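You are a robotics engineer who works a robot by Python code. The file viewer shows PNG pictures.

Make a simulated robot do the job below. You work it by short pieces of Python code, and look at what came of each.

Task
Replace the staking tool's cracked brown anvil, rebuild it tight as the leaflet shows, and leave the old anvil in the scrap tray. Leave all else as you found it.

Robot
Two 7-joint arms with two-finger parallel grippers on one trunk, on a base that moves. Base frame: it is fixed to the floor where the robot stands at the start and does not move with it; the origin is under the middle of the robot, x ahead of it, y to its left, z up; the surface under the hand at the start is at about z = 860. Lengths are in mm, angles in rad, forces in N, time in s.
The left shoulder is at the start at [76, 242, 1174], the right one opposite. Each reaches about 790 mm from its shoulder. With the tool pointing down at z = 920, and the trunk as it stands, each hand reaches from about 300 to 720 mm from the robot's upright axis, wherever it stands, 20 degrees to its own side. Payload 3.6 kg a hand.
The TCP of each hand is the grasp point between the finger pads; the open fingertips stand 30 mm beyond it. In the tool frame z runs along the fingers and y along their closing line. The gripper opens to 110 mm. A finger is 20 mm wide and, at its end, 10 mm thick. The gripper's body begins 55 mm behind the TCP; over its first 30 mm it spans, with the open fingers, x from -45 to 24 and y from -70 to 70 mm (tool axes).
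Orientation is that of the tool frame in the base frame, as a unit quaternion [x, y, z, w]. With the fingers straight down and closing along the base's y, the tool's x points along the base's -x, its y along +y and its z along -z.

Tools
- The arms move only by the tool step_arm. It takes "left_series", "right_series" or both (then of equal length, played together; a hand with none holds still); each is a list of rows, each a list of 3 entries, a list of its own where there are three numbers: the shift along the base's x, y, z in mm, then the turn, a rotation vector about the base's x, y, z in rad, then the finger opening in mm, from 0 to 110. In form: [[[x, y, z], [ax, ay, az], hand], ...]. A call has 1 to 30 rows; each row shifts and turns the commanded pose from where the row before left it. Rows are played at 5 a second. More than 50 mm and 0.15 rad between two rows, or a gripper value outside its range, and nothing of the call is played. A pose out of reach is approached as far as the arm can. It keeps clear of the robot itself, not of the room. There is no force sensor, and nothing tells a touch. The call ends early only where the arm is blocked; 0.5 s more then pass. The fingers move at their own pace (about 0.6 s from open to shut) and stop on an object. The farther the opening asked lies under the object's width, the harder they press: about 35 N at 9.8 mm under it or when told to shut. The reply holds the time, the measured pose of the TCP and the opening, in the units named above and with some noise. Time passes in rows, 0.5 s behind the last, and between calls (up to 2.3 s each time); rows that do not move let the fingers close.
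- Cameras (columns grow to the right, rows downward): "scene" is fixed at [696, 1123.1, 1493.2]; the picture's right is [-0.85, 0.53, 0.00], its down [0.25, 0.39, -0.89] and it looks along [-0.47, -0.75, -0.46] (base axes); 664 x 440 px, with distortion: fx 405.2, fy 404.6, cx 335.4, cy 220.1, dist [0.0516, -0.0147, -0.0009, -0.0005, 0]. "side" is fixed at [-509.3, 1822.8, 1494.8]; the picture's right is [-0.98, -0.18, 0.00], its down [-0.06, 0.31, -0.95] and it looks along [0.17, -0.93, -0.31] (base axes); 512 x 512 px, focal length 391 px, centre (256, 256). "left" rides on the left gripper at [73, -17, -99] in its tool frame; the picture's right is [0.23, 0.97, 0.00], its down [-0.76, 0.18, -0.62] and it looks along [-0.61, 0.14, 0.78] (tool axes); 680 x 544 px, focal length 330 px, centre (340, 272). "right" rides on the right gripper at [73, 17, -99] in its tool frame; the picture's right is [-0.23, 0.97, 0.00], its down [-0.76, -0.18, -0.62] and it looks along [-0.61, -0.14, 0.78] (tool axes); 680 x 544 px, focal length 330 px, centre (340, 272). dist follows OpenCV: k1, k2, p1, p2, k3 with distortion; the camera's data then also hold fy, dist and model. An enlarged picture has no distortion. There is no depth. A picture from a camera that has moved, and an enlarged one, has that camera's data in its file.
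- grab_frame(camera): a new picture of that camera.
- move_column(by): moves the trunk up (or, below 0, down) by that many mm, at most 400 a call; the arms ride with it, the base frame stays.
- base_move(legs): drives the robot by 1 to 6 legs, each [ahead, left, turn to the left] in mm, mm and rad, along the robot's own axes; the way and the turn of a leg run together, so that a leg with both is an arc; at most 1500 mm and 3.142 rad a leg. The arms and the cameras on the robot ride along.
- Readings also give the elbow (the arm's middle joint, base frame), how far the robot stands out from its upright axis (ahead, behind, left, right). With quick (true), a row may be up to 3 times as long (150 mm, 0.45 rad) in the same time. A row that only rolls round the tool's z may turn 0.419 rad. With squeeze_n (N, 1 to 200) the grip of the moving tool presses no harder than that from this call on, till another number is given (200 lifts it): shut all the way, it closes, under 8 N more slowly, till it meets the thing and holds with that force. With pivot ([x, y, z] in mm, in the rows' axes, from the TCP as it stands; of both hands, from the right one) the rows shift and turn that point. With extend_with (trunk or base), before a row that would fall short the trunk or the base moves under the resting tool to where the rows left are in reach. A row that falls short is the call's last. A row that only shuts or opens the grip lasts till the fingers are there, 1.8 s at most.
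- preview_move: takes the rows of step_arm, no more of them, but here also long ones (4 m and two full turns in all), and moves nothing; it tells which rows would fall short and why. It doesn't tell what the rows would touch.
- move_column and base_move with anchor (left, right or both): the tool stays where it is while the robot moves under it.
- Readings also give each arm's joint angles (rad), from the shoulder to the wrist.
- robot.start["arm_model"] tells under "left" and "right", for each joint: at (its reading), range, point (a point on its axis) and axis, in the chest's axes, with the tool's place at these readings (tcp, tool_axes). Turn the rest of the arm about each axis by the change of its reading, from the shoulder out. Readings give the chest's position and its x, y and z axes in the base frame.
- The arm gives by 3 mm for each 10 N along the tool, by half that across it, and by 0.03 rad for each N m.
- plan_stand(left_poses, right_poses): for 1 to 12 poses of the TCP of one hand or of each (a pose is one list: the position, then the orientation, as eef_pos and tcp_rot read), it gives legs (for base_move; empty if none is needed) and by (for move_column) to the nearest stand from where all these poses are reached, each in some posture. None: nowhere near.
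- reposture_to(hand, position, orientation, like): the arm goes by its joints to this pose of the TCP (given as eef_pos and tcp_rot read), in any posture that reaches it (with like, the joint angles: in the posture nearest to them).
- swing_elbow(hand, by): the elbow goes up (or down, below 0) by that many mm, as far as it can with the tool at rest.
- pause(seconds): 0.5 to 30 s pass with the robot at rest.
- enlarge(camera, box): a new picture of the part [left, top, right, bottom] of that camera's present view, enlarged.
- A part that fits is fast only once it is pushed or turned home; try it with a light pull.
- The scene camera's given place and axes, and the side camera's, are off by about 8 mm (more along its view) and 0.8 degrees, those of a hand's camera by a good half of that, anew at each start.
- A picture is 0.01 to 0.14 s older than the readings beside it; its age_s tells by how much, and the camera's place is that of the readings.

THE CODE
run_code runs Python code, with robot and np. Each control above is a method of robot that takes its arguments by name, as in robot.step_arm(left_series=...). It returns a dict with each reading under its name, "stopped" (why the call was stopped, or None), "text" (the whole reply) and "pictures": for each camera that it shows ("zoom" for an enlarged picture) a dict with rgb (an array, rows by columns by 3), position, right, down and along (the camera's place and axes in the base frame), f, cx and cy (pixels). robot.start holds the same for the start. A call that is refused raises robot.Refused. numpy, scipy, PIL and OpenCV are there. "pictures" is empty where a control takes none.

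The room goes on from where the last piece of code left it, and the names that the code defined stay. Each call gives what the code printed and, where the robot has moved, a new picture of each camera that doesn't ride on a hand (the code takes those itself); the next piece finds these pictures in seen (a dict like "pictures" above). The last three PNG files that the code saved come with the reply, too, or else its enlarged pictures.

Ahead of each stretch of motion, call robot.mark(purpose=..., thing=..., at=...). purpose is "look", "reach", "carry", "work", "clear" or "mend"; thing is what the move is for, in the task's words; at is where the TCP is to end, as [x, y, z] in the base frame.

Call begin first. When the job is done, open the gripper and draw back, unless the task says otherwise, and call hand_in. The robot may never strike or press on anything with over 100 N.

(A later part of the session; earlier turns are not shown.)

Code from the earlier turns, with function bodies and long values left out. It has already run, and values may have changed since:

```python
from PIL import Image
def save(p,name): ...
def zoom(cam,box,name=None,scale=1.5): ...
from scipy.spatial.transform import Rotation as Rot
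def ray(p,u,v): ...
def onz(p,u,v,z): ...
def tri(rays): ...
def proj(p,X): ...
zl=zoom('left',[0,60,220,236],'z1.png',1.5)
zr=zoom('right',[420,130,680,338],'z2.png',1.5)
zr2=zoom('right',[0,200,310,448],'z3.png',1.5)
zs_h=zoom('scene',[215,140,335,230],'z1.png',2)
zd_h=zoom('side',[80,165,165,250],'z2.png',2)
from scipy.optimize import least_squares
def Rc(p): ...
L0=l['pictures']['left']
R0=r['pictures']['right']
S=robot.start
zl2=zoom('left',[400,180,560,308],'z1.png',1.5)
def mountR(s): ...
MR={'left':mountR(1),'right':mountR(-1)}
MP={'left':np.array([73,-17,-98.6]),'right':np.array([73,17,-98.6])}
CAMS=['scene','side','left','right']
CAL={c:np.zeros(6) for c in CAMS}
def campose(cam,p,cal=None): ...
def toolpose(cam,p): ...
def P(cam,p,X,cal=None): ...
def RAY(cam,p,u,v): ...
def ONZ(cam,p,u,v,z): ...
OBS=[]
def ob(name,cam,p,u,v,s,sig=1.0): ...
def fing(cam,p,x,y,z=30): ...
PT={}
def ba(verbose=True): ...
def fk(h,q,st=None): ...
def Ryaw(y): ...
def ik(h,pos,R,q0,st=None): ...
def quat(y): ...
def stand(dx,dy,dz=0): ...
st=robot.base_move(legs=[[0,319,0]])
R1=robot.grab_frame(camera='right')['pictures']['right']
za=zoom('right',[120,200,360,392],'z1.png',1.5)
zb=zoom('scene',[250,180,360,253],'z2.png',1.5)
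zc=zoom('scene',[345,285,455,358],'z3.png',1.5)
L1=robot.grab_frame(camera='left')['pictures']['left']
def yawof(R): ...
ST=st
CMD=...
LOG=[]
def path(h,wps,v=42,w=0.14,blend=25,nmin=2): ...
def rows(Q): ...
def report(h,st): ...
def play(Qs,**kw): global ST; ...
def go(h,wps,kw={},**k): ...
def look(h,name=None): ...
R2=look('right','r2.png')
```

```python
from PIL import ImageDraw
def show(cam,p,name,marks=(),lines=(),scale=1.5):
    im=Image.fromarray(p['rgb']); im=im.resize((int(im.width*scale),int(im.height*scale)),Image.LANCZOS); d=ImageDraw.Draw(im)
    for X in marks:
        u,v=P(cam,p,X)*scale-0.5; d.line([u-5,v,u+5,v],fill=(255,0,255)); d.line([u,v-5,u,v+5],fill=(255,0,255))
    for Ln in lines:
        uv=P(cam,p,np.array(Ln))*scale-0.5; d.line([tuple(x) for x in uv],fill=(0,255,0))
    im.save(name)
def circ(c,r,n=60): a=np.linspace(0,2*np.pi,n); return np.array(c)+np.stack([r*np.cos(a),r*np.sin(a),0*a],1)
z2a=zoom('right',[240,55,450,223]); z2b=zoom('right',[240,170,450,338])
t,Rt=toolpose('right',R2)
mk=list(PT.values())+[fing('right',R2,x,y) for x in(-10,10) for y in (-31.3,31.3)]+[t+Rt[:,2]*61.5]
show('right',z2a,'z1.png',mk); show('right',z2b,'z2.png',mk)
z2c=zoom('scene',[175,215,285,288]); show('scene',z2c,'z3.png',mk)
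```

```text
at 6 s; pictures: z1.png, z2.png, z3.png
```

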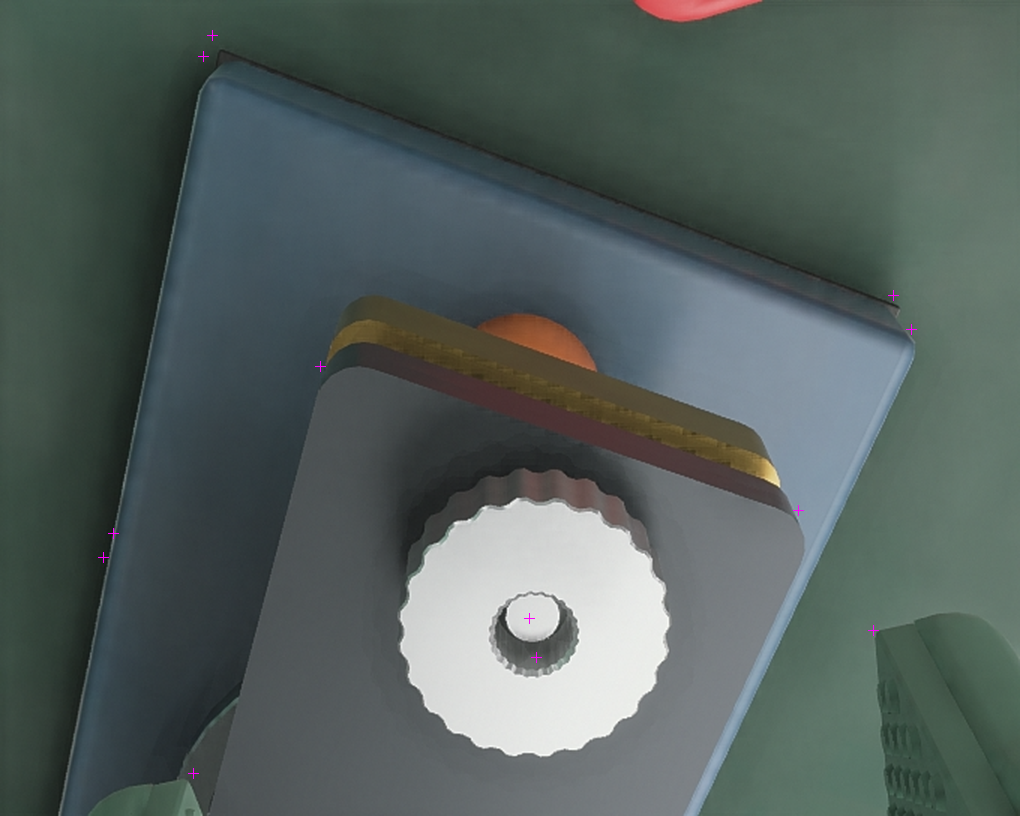

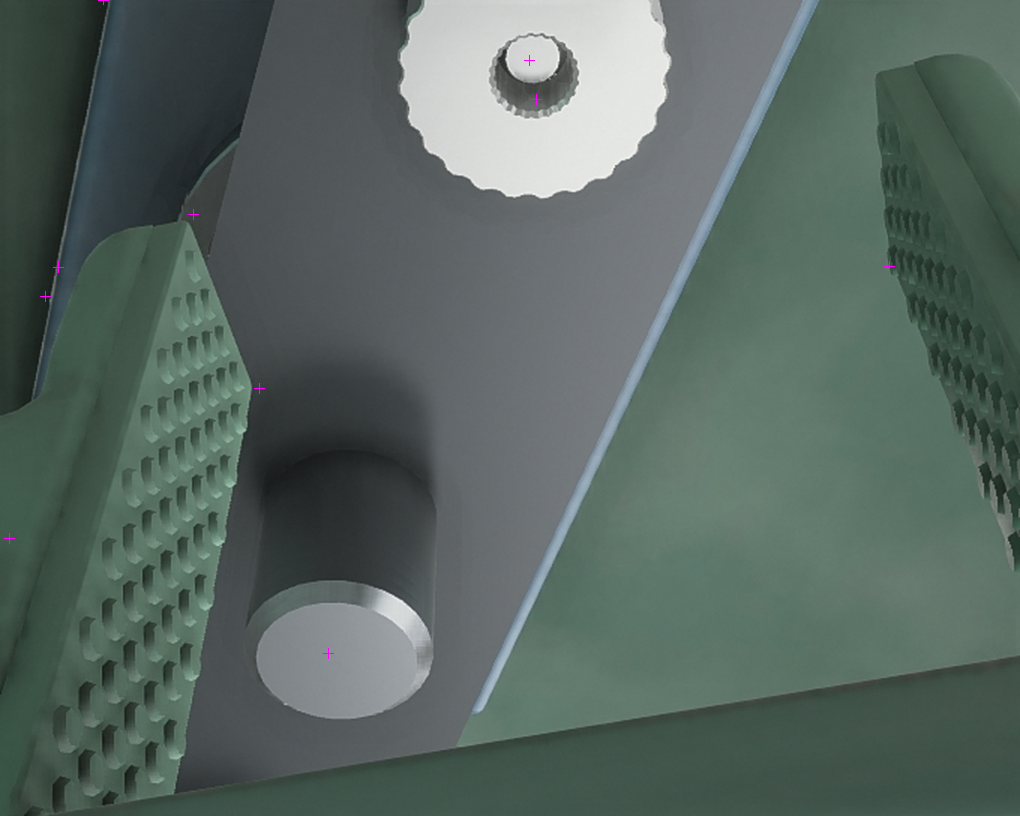

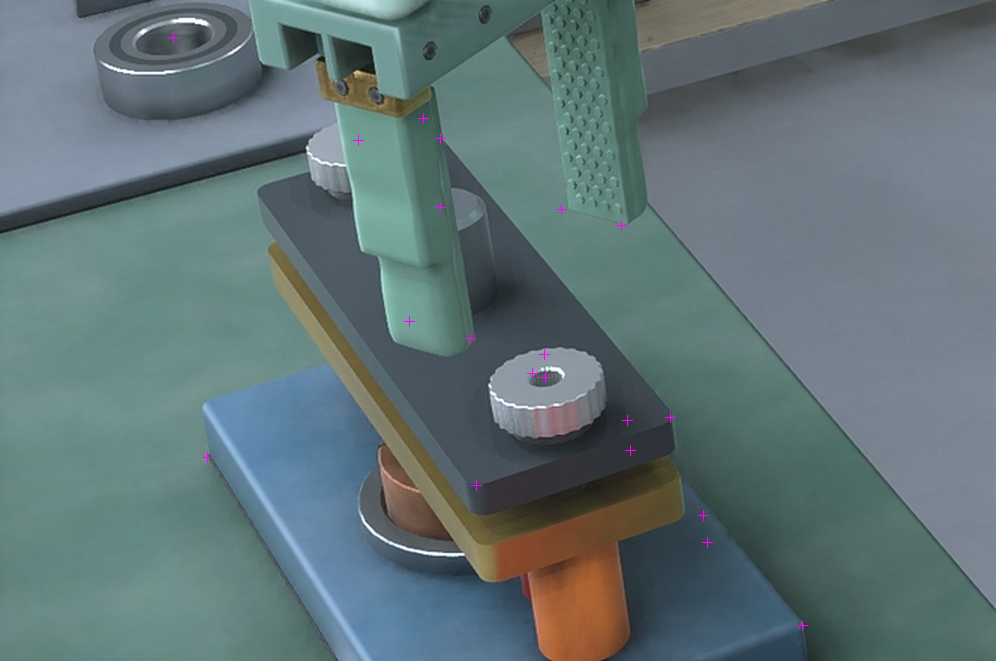

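```python
POSE={}  # id -> (hand, t, R)
def addpose(pid,h,st,pic):
    t1,R1_=toolpose(h,pic); t2,R2_,_=fk(h,st[h+'_joint angles'],st); t3=np.array(st[h+'_eef_pos']); R3=Rot.from_quat(st[h+'_tcp_rot']).as_matrix()
    t=0.25*t1+0.4*t2+0.35*t3; R=Rot.from_matrix(np.array([R1_,R2_,R3])).mean().as_matrix()
    POSE[pid]=(h,t,R); DP[pid]=np.zeros(6); return pid
DP={}
def TP(pid,dp=None):
    h,t,R=POSE[pid]; d=(dp or DP)[pid]; return t+d[:3],Rot.from_rotvec(d[3:]*1e-3).as_matrix()@R
def campose(cam,p,cal=None,dp=None):
    c=(cal or CAL)[cam]
    if 'pid' in p:
        t,Rt=TP(p['pid'],dp); o=t+Rt@MP[cam]; R=Rt@MR[cam]
    else: o=np.array(p['position']); R=Rc(p)
    return o+R@c[:3], R@Rot.from_rotvec(c[3:]*1e-3).as_matrix()
def P(cam,p,X,cal=None,dp=None):
    o,R=campose(cam,p,cal,dp); d=(np.asarray(X,float)-o)@R
    return np.stack([p['cx']+p['f']*d[...,0]/d[...,2],p['cy']+p['f']*d[...,1]/d[...,2]],-1)
addpose('L0','left',S,L0);addpose('R0','right',S,R0);addpose('L1','left',st,L1);addpose('R1','right',st,R1);addpose('R2','right',ST,R2)
for p_,i in ((zl,'L0'),(zl2,'L0'),(zr,'R0'),(zr2,'R0'),(za,'R1'),(z2a,'R2'),(z2b,'R2')): p_['pid']=i
OBS=[o for o in OBS if isinstance(o[0],str)]
def fo(pid,sx,sy,gap,cam,p,u,v,s,sig): ob((pid,sx,sy,gap),cam,p,u,v,s,sig)
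fo('R0',-1,-1,110,'scene',zs_h,299,443,2,1.2);fo('R0',1,-1,110,'scene',zs_h,357,432,2,1.2);fo('L0',-1,-1,110,'scene',zs_h,727,816,2,1.2);fo('L0',1,-1,110,'scene',zs_h,804,797,2,1.2)
fo('L0',-1,-1,110,'side',zd_h,325,810,2,1.2);fo('L0',1,-1,110,'side',zd_h,373,811,2,1.2)
fo('L0',1,-1,110,'left',zl,926,473,1.5,2);fo('L0',-1,-1,110,'left',zl,931,680,1.5,2);fo('L0',1,1,110,'left',zl2,390,256,1.5,2);fo('L0',-1,1,110,'left',zl2,272,478,1.5,2)
fo('R0',1,1,110,'right',zr,225,166,1.5,2);fo('R0',-1,1,110,'right',zr,220,330,1.5,2);fo('R0',1,-1,110,'right',zr2,757,85,1.5,2);fo('R0',-1,-1,110,'right',zr2,811,192,1.5,2)
fo('R1',-1,-1,110,'scene',zb,293,428,1.5,1.5);fo('R1',1,-1,110,'scene',zb,357,410,1.5,1.5);fo('L1',-1,-1,110,'scene',zc,193,148,1.5,2);fo('L1',1,-1,110,'scene',zc,282,110,1.5,2)
fo('R2',1,-1,62.7,'right',z2b,187,220,1.5,2);fo('R2',-1,-1,62.7,'right',z2b,252,385,1.5,2);fo('R2',1,1,62.7,'right',z2b,876,73,1.5,2);fo('R2',-1,1,62.7,'right',z2b,888,262,1.5,3)
fo('R2',-1,-1,62.7,'scene',z2c,568,207,1.5,1.5);fo('R2',1,-1,62.7,'scene',z2c,627,225,1.5,1.5)
ob('nutL','right',z2a,534,634,1.5);ob('knob','right',z2b,338,660,1.5);ob('base_nearL_bot','right',z2a,220,50,1.5);ob('base_farL_bot','right',z2a,900,307,1.5)
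FG=np.array([10.,0,30])
def ba(verbose=True):
    global FG
    names=sorted({o[0] for o in OBS if isinstance(o[0],str)}); ids=list(POSE)
    x0=[CAL[c] for c in CAMS]+[FG]+[DP[i] for i in ids]+[PT[n] if n in PT else tri([RAY(o[1],o[2],o[3],o[4]) for o in OBS if o[0]==n])[0] for n in names]
    x0=np.concatenate(x0); n0=27+6*len(ids)
    pri={'scene':[6,6,10,10,10,10],'side':[6,6,10,10,10,10],'left':[3.5,3.5,4.5,6,6,6],'right':[3.5,3.5,4.5,6,6,6]}
    def res(x):
        cal={c:x[6*i:6*i+6] for i,c in enumerate(CAMS)}; fg=x[24:27]; dp=dict(zip(ids,x[27:n0].reshape(-1,6)))
        X=dict(zip(names,x[n0:].reshape(-1,3))); out=[]; cache={}
        for o in OBS:
            if isinstance(o[0],str): Y=X[o[0]]
            else:
                pid,sx,sy,gap=o[0]; t,R=TP(pid,dp); Y=t+R@np.array([sx*fg[0],sy*(gap/2+fg[1]),fg[2]])
            k=id(o[2])
            if k not in cache: cache[k]=campose(o[1],o[2],cal,dp)
            c0,R=cache[k]; d=(Y-c0)@R; p=o[2]
            out.append(np.array([p['cx']+p['f']*d[0]/d[2]-o[3],p['cy']+p['f']*d[1]/d[2]-o[4]])/o[5])
        return np.concatenate(out+[cal[c]/np.array(pri[c]) for c in CAMS]+[(fg-[10,0,30])/[.5,.5,.4]]+[dp[i]/[.4,.4,.4,1,1,1] for i in ids])
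    s=least_squares(res,x0,loss='soft_l1',f_scale=2,max_nfev=30)
    for i,c in enumerate(CAMS): CAL[c]=s.x[6*i:6*i+6]
    FG=s.x[24:27]; DP.update(dict(zip(ids,s.x[27:n0].reshape(-1,6)))); PT.update(dict(zip(names,s.x[n0:].reshape(-1,3))))
    if verbose:
        for c in CAMS: print(c,CAL[c])
        print(FG); print({i:DP[i] for i in ids})
        for n in names:
            if n[:2] not in('bl','la') : print(n,PT[n])
        for o,e in zip(OBS,res(s.x)[:2*len(OBS)].reshape(-1,2)):
            if np.linalg.norm(e)>1.5: print('res',o[0],o[1],e*o[5])
ba(); print(TP('R2')[0])
a=ONZ('right',z2a,399/1.5,628/1.5,PT['nutL'][2]);b=ONZ('right',z2a,669/1.5,628/1.5,PT['nutL'][2]);print('dia',np.linalg.norm(a-b),(a+b)/2)
```

```text
scene [ -1.24   0.38 -12.59  -0.44 -10.65   8.15]
side [ 1.96 10.34 -6.86 -0.25 -3.45 14.83]
left [ 1.96  4.81  4.78  6.85  8.29 -2.54]
right [-5.97  3.95 -3.53 10.03  2.38  1.2 ]
[ 9.73  0.55 30.03]
{'L0': array([0.17, 0.15, 0.  , 0.04, 0.19, 0.23]), 'R0': array([-0.12,  0.08, -0.08,  0.28,  0.28,  0.41]), 'L1': array([ 0.01, -0.02,  0.02, -0.01,  0.  , -0.  ]), 'R1': array([ 0.21, -0.39,  0.06, -0.25, -0.19, -0.18]), 'R2': array([-0.28,  0.12,  0.03,  0.15,  0.04, -0.13])}
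anvilN [ 480.35 -122.29  887.6 ]
base_farL [530.5  325.1  880.28]
base_farL_bot [532.13 326.08 860.38]
base_farR_bot [536.42 114.9  859.37]
base_nearL [423.77 324.05 881.25]
base_nearL_bot [422.22 323.87 860.42]
base_nearR_bot [426.75 112.87 859.25]
boardc [410.73 -61.65 860.89]
knob [479.43 220.5  983.02]
nutL [477.9  297.99 968.07]
nutR [480.76 142.4  968.53]
s2 [ 467.99 -401.42  882.97]
s3 [ 468.7  -332.47  882.4 ]
s5 [ 527.79 -402.46  882.5 ]
s6 [ 528.26 -332.39  882.52]
top_farL [504.52 314.49 952.88]
top_nearL [449.52 311.37 952.54]
top_nearR [453.13 127.6  953.89]
res labHT side [-0.28  2.71]
res ('L0', 1, -1, 110) side [1.87 0.53]
[ 479.04  295.39 1029.77]
dia 29.327783081735106 [477.59 298.66 968.07]
at 6 s; pictures: none, as the robot has not moved
```

```python
def grip(h,g,n=1,**kw):
    c=CMD[h]; Q=np.array([np.r_[c['p'],c['yaw'],c['g']]]+[np.r_[c['p'],c['yaw'],g]]*n); return play({h:Q},**kw)
robot.mark(purpose='reach',thing='left nut',at=[478,298,986.5])
go('right',[([476.8,299.8,986.7],-1.18,44)],v=20)
R3=look('right'); addpose('R3','right',ST,R3); print(TP('R3')[0])
z3a=zoom('right',[240,130,450,298]); z3a['pid']='R3'
t,Rt=TP('R3'); show('right',z3a,'z1.png',[PT['nutL'],t+Rt[:,2]*(t[2]-968.1)])
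z3c=zoom('scene',[175,215,285,288]); show('scene',z3c,'z2.png',[])
```

```text
right t 8.1 cmd [476.8 299.8 986.7] -1.18 | read-cmd [-1.8  0.4 -0.9] fk-cmd [-1.76  1.09 -0.76] rot mrad [-3. -1.  1.] [-4. -1.  2.] gap 43.8 j 0.188 2.883  
[475.3  300.43 985.54]
at 8 s; pictures: scene, side, z1.png, z2.png
```

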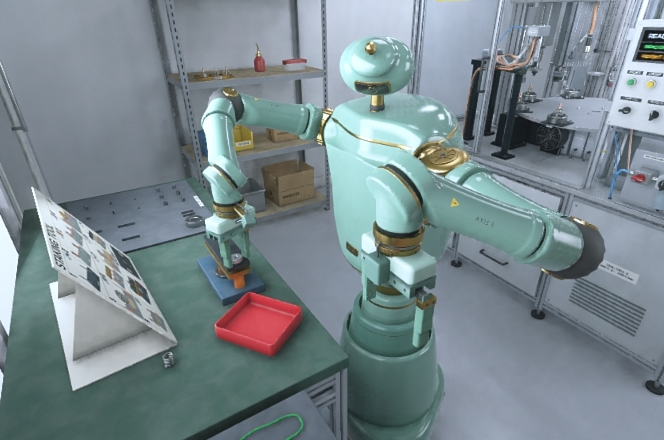

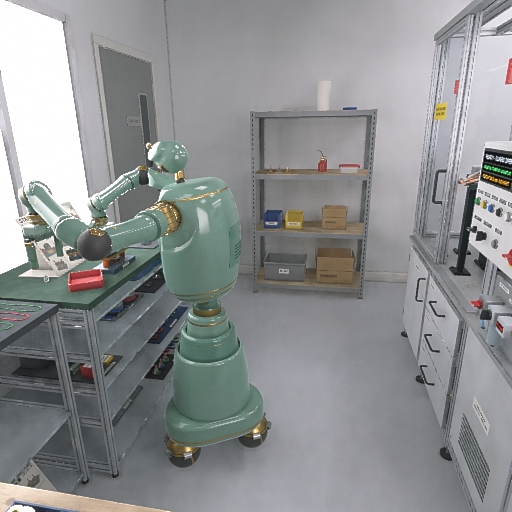

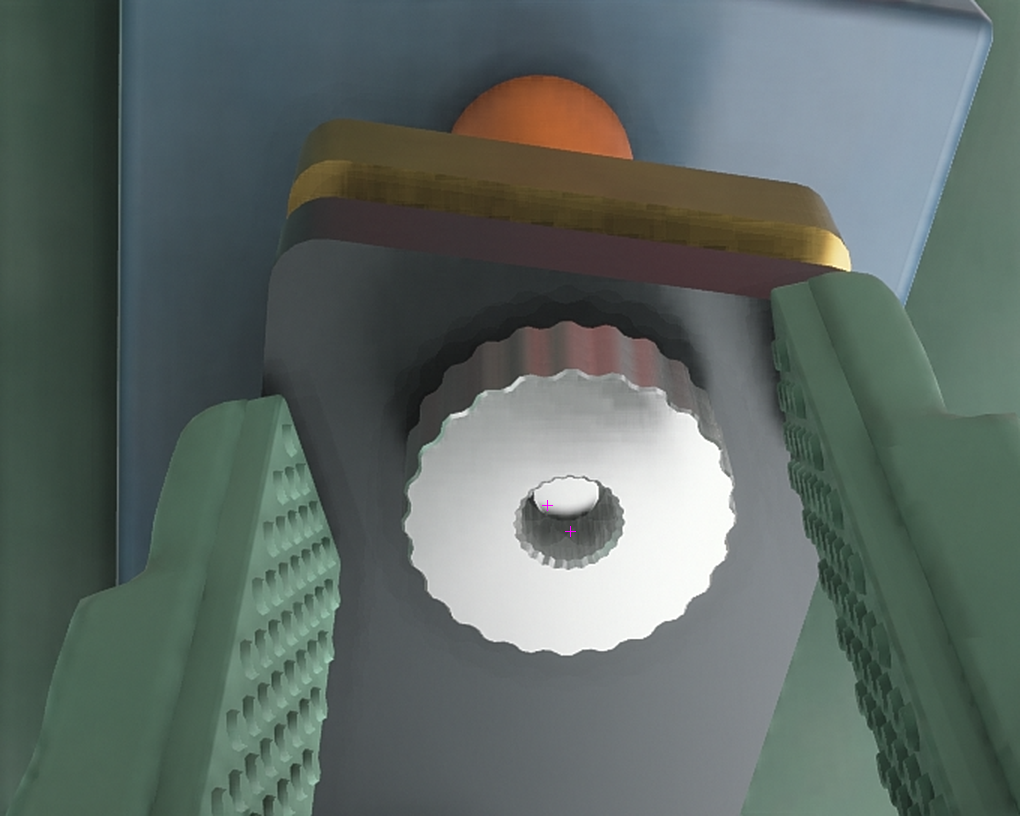

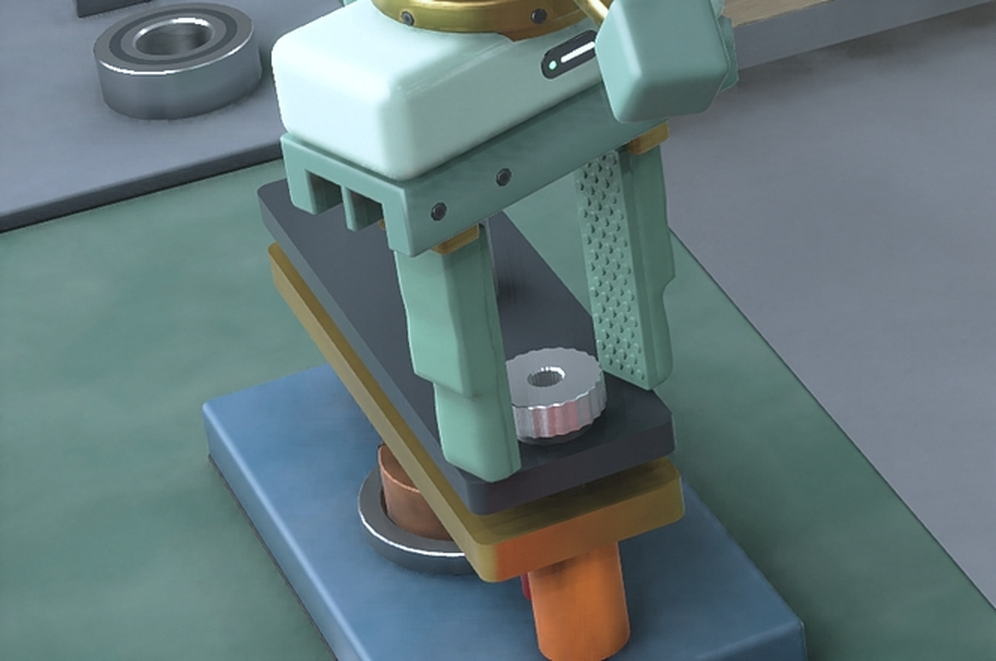

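```python
ob('nutL','right',z3a,569,522,1.5)
fo('R3',1,-1,43.8,'right',z3a,283,394,1.5,2);fo('R3',-1,-1,43.8,'right',z3a,341,566,1.5,2);fo('R3',1,1,43.8,'right',z3a,772,288,1.5,2)
fo('R3',1,-1,43.8,'scene',z3c,651,391,1.5,1.5)
ba(False); print(PT['nutL'],TP('R3')[0],CAL['right'])
go('right',[([478.2,298.5,986.9],-1.18,33)],nmin=2)
grip('right',0)
def snap(h,pid=None,box=[240,130,450,298],name='z1.png',marks=(),lines=()):
    p=zoom(h,box); pid=pid or 'P%d'%len(POSE); addpose(pid,h,ST,p); p['pid']=pid
    if name: show(h,p,name,marks,lines)
    print(pid,TP(pid)[0]); return p
z4=snap('right'); t,Rt=TP(z4['pid']); show('right',z4,'z1.png',[PT['nutL'],t+Rt[:,2]*(t[2]-968.1)])
```

```text
[477.73 298.28 968.  ] [475.4  300.05 985.76] [-6.15  4.11 -3.91 10.56  3.34  1.27]
right t 8.7 cmd [478.2 298.5 986.9] -1.18 | read-cmd [ 0.2 -0.8 -1.9] fk-cmd [-1.51  0.64 -0.13] rot mrad [-3. -1.  1.] [-4. -1.  4.] gap 33.0 j 0.192 2.876  
right t 9.9 cmd [478.2 298.5 986.9] -1.18 | read-cmd [ 0.6 -0.5 -1.8] fk-cmd [ 0.48 -1.25 -0.17] rot mrad [-1. -2.  1.] [-2. -3.  2.] gap 28.6 j 0.194 2.878  
P6 [478.76 297.92 985.86]
at 10 s; pictures: scene, side, z1.png
```

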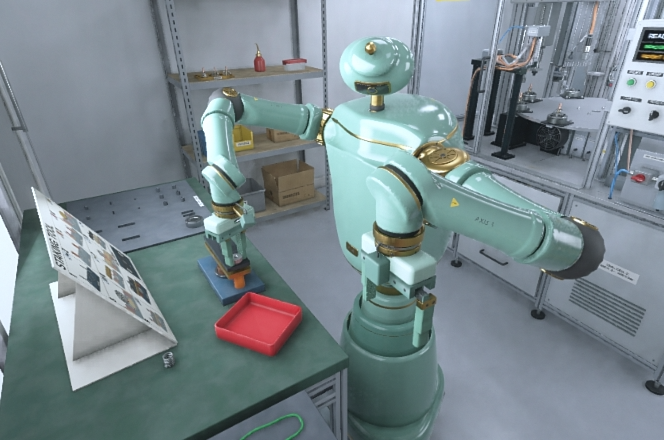

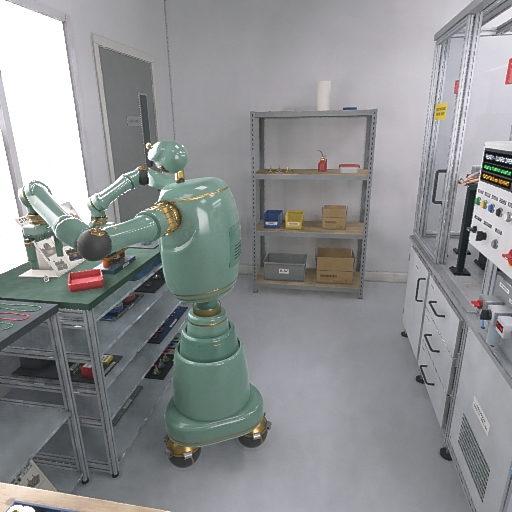

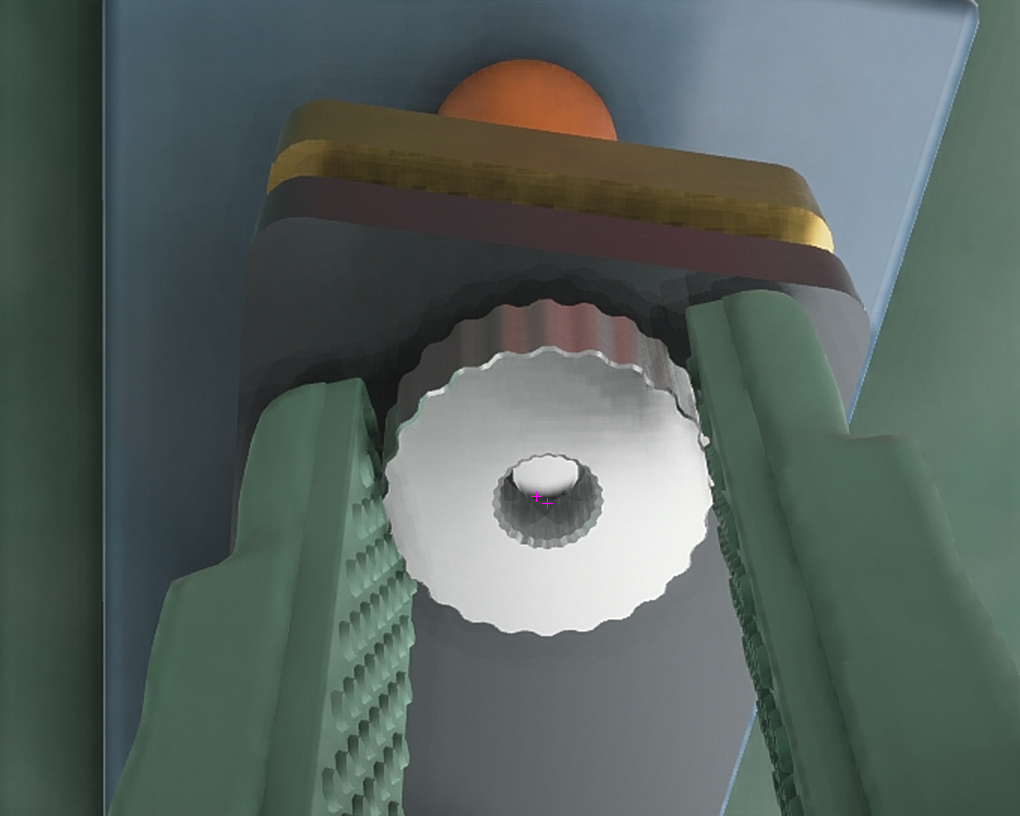

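```python
def roll(h,yaw,dz=0,w=0.4,g=None):
    c=CMD[h]; return go(h,[(c['p']+[0,0,dz],yaw,g)],w=w)
robot.mark(purpose='work',thing='left nut',at=[478,298,987])
roll('right',-0.2,0.3,w=0.25)
z5=snap('right')
z5c=zoom('scene',[175,222,285,295]); show('scene',z5c,'z2.png',[PT[k] for k in('base_nearL_bot','base_farL_bot','base_farR_bot')])
```

```text
right t 11.4 cmd [478.2 298.5 987.2] -0.2 | read-cmd [ 0.6 -0.7 -2. ] fk-cmd [-0.35 -0.48 -1.27] rot mrad [ 2. -2. -0.] [ 1. -3. -2.] gap 28.6 j 0.248 2.018  
P7 [478.14 297.96 985.65]
at 11 s; pictures: scene, side, z1.png, z2.png
```

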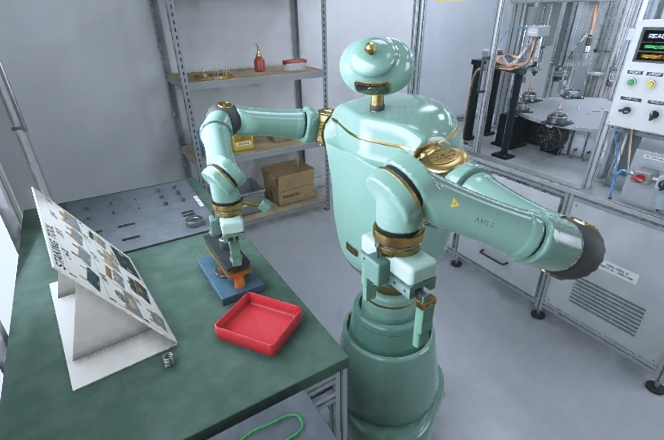

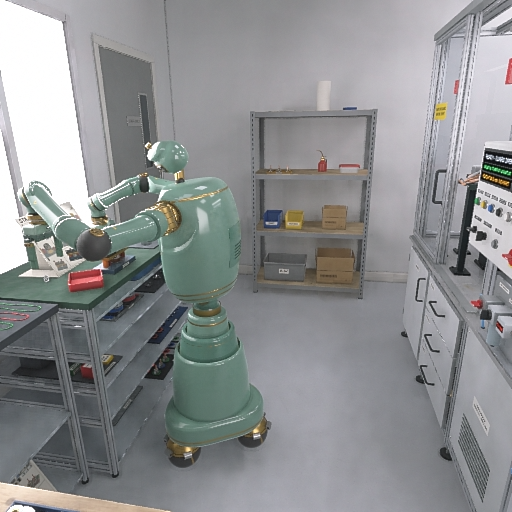

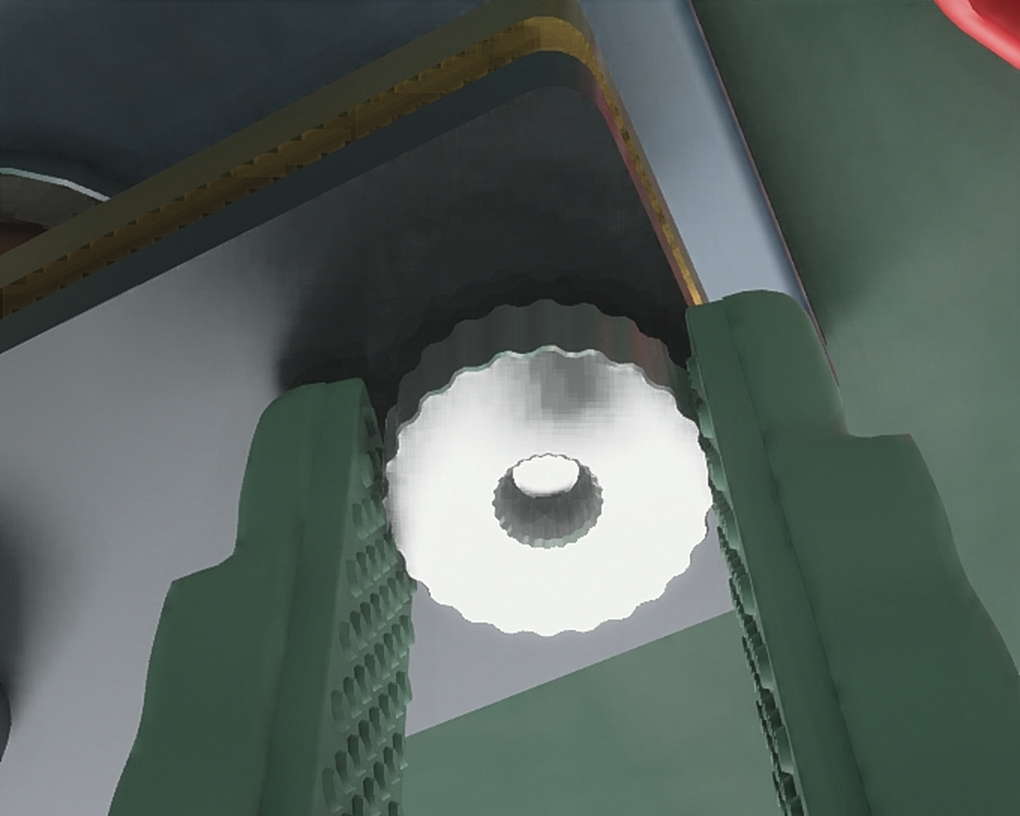

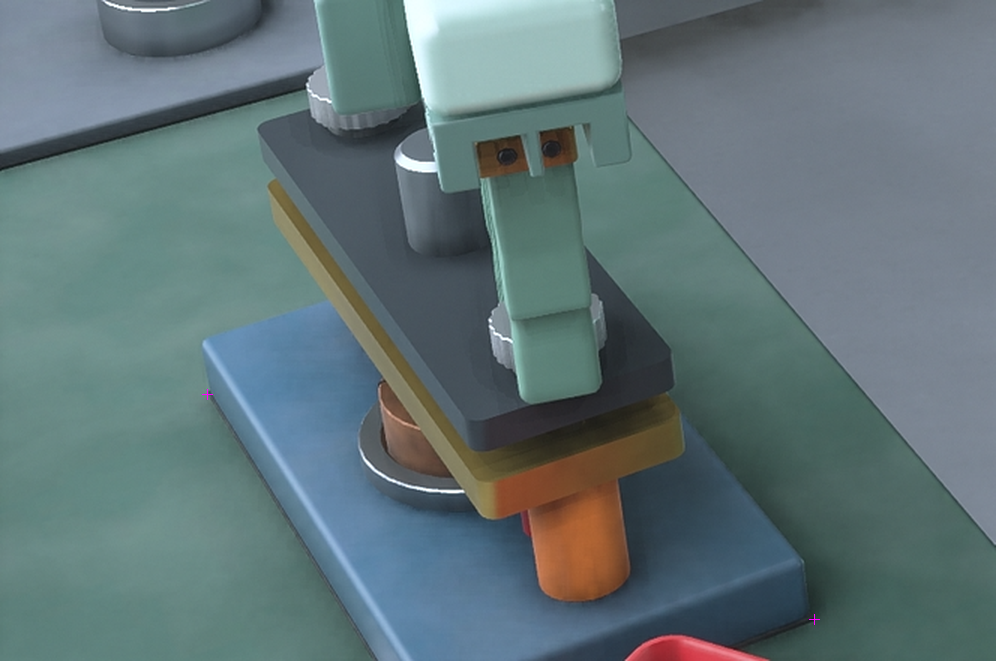

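```python
print([l_ for l_ in ST['text'].split('\n') if 'allow' in l_])
print(robot.preview_move(right_series=[[[0,0,0.3],[0,0,5.1/4],0]]*4)['text'])
roll('right',4.9,1.2)
print([l_ for l_ in ST['text'].split('\n') if 'allow' in l_ or 'right_joint' in l_])
z6=snap('right')
z6c=zoom('scene',[175,222,285,295]); show('scene',z6c,'z2.png',[PT[k] for k in('base_nearL_bot','base_farL_bot','base_farR_bot')])
```

```text
["right joints allow a turn about the tool's z of: [1.571, -5.585]"]
every row is in reach
right t 14.8 cmd [478.2 298.5 988.4] 4.9 | read-cmd [-0.1 -1.3 -1.6] fk-cmd [-0.58 -0.73 -0.5 ] rot mrad [ 0.  0. -1.] [-2. -1.  3.] gap 28.6 j 0.188 -2.608  
['right_joint angles: [1.391, 0.188, -1.126, 1.611, 2.238, -2.532, -2.608]', "right joints allow a turn about the tool's z of: [6.283, -0.524]"]
P8 [477.89 297.55 987.28]
at 15 s; pictures: scene, side, z1.png, z2.png
```

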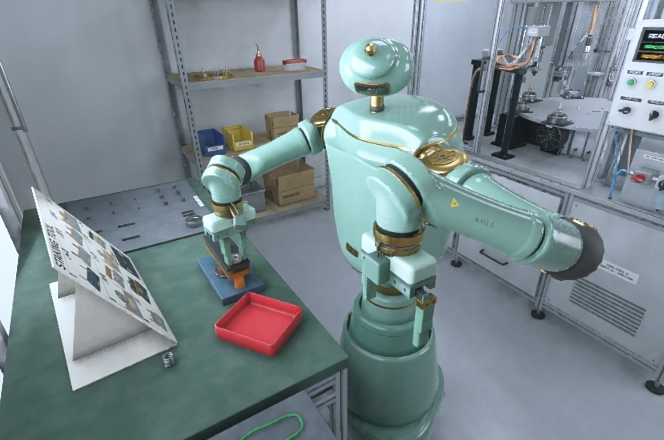

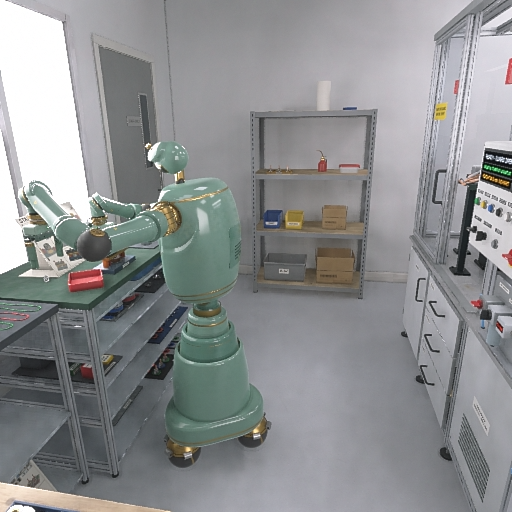

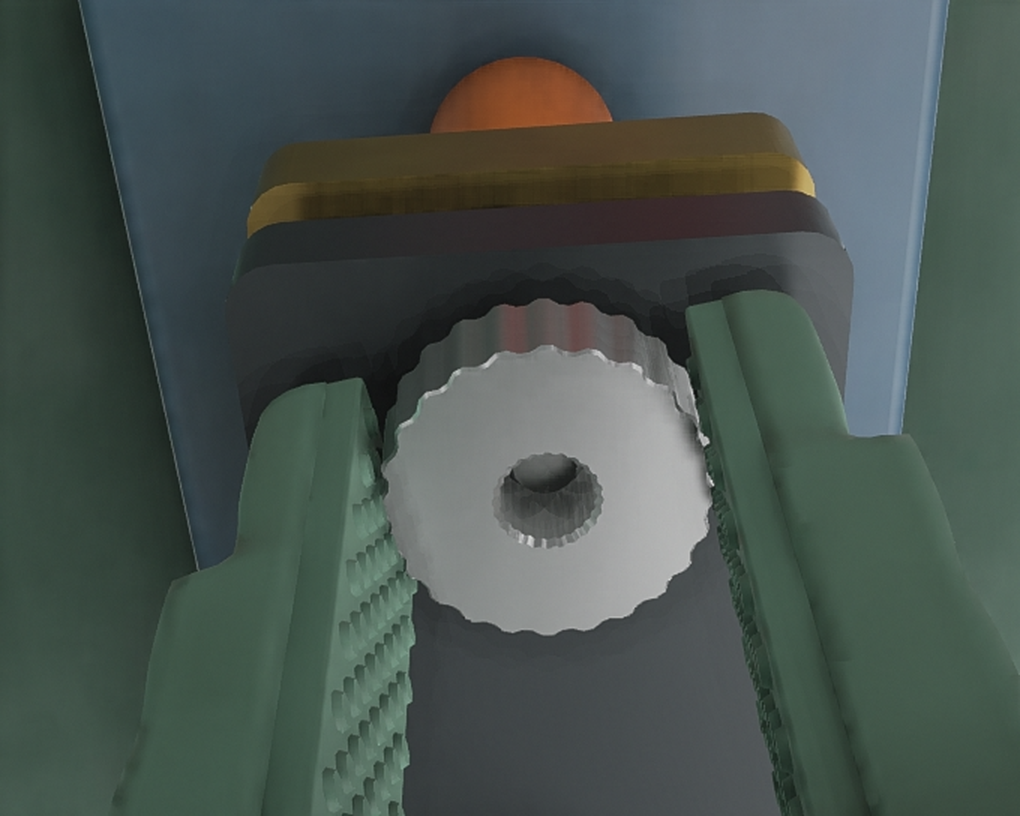

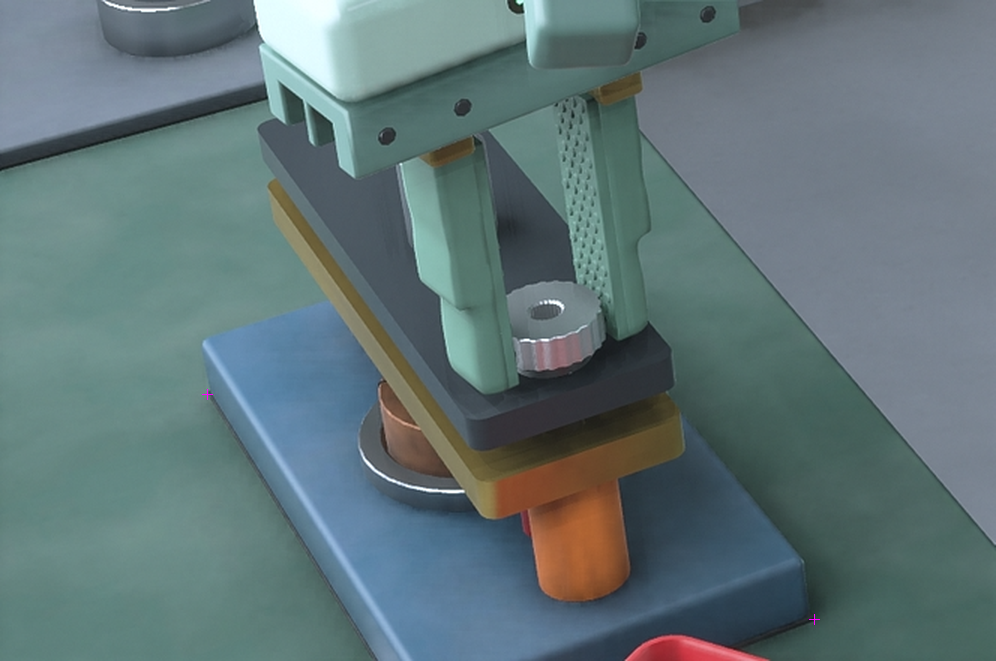

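```python
go('right',[(CMD['right']['p']+[0,0,3],None,None)])
z7=snap('right')
z7c=zoom('scene',[175,222,285,295]); show('scene',z7c,'z2.png')
```

```text
right t 15.3 cmd [478.2 298.5 991.4] 4.9 | read-cmd [-0.1 -1.3 -4.6] fk-cmd [-0.72  0.69 -2.2 ] rot mrad [-1. -2.  2.] [-2. -3.  4.] gap 28.6 j 0.19 -2.608  
P9 [477.81 298.12 987.8 ]
at 15 s; pictures: scene, side, z1.png, z2.png
```

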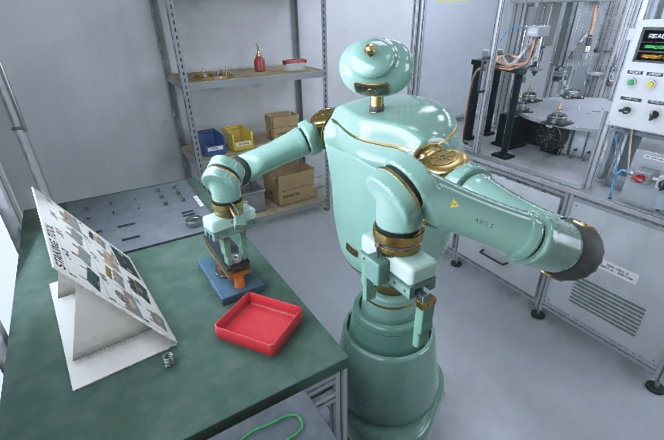

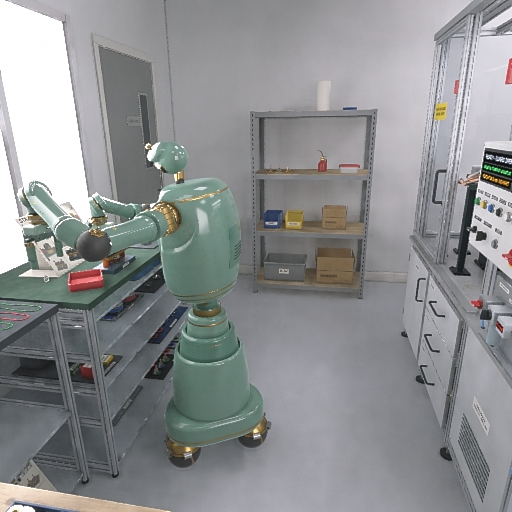

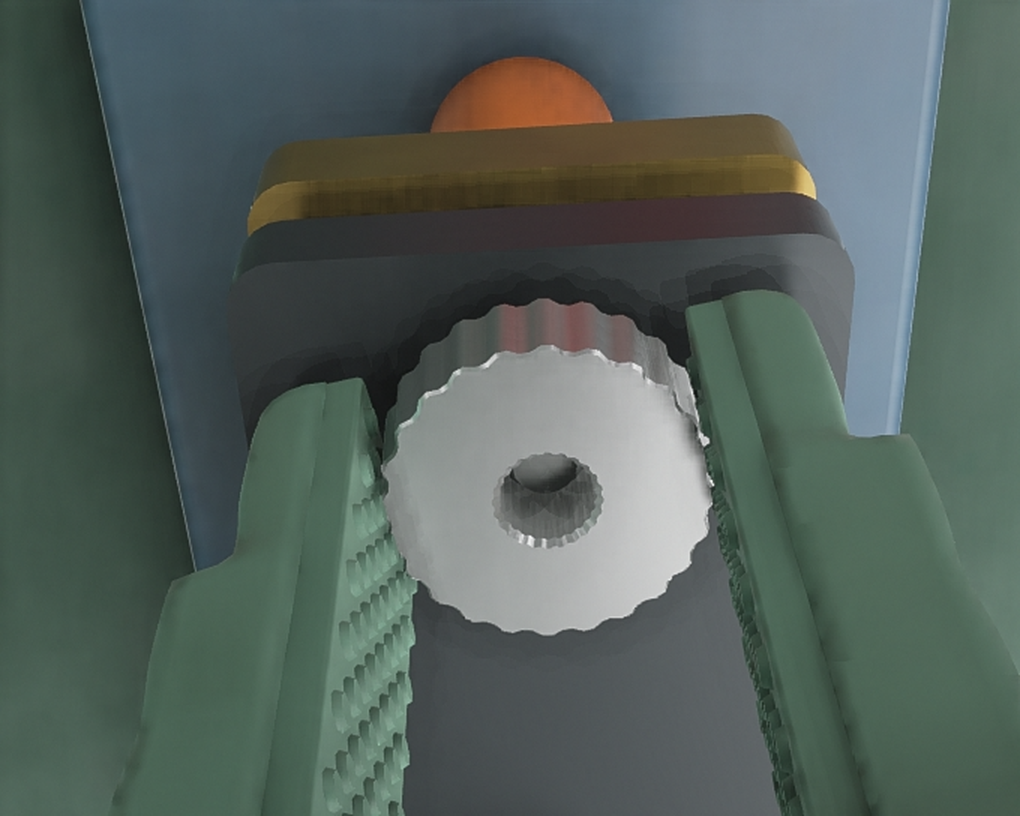

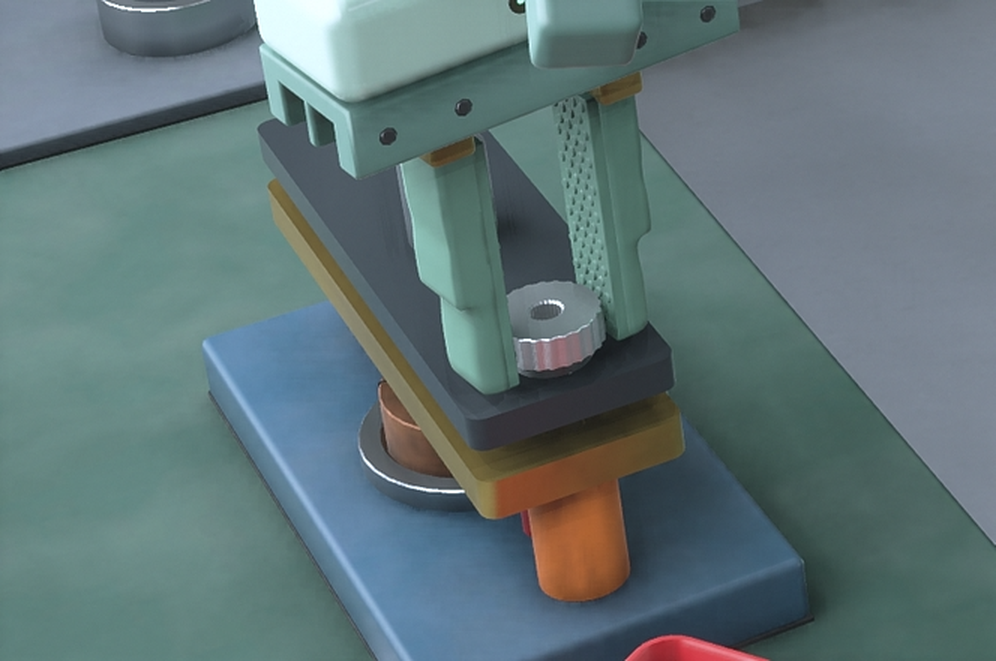

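```python
def seq(h,parts):
    # parts: list of (waypoints, kwargs) or ('grip',g); joined to one series
    keep=dict(CMD[h]); Qs=[]
    for pt in parts:
        c=CMD[h]
        if pt[0]=='grip': Q=np.array([np.r_[c['p'],c['yaw'],c['g']],np.r_[c['p'],c['yaw'],pt[1]]])
        else: Q=path(h,pt[0],**pt[1])
        Qs.append(Q if not Qs else Q[1:]); e=Q[-1]; CMD[h]=dict(p=e[:3].copy(),yaw=e[3],g=e[4])
    CMD[h]=keep; return np.vstack(Qs)
NL=np.array([478.2,298.7])
play({'right':seq('right',[('grip',42),([(np.r_[NL,988.2],-1.2,42)],dict(w=0.41)),('grip',0)])})
z8=snap('right',name='z2.png')
go('right',[(np.r_[NL,991.8],5.05,0)],w=0.41)
z9=snap('right')
```

```text
right t 20.3 cmd [478.2 298.7 988.2] -1.2 | read-cmd [-0.4 -1.7  0.7] fk-cmd [-0.42 -3.14  2.18] rot mrad [ 0.  0. -3.] [-1. -1. -3.] gap 29.1 j 0.093 2.705  
P10 [478.26 296.61 989.47]
right t 24.3 cmd [478.2 298.7 991.8] 5.05 | read-cmd [ 0.8 -0.7 -1.8] fk-cmd [ 0.07 -0.26 -0.37] rot mrad [-4. -2. -2.] [-2. -2. -0.] gap 29.1 j 0.183 -2.724  
P11 [478.57 298.13 990.9 ]
at 24 s; pictures: scene, side, z2.png, z1.png
```

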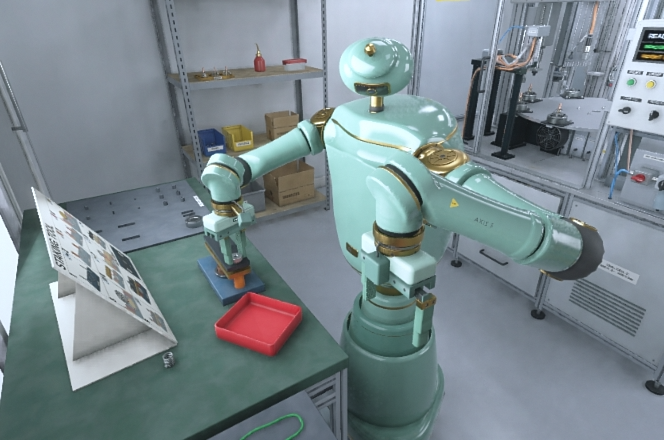

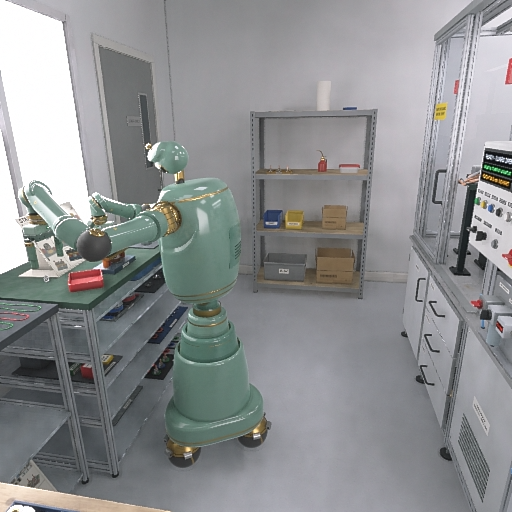

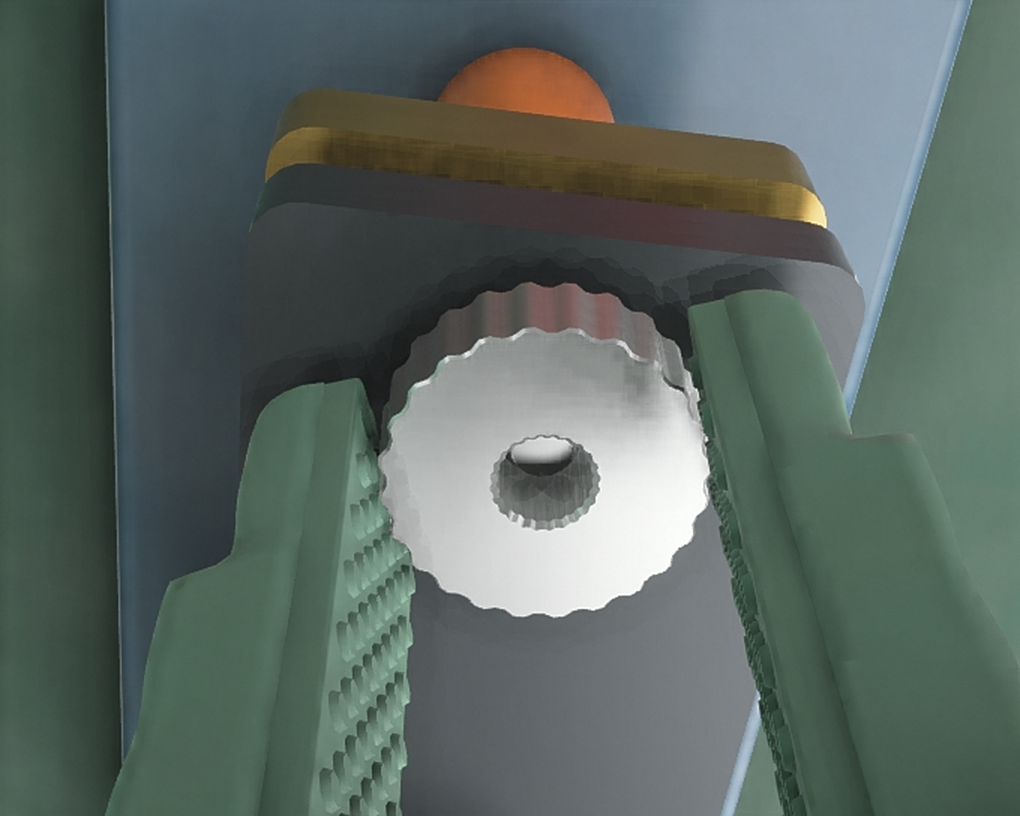

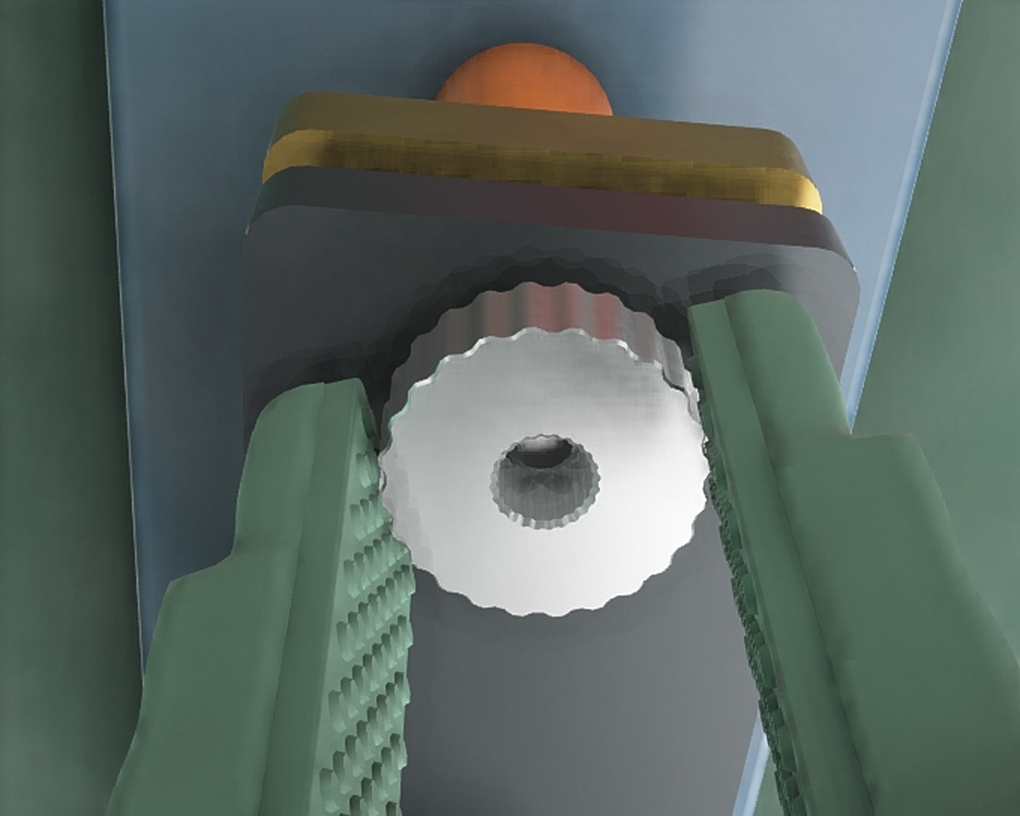

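```python
go('right',[(CMD['right']['p']+[0,0,3],None,None)])
z10=snap('right')
```

```text
right t 24.8 cmd [478.2 298.7 994.8] 5.05 | read-cmd [ 0.8 -0.7 -4.8] fk-cmd [ 0.17  0.07 -3.06] rot mrad [-4. -2. -2.] [-2. -2. -0.] gap 29.1 j 0.183 -2.723  
P12 [478.6  298.25 991.03]
at 25 s; pictures: scene, side, z1.png
```

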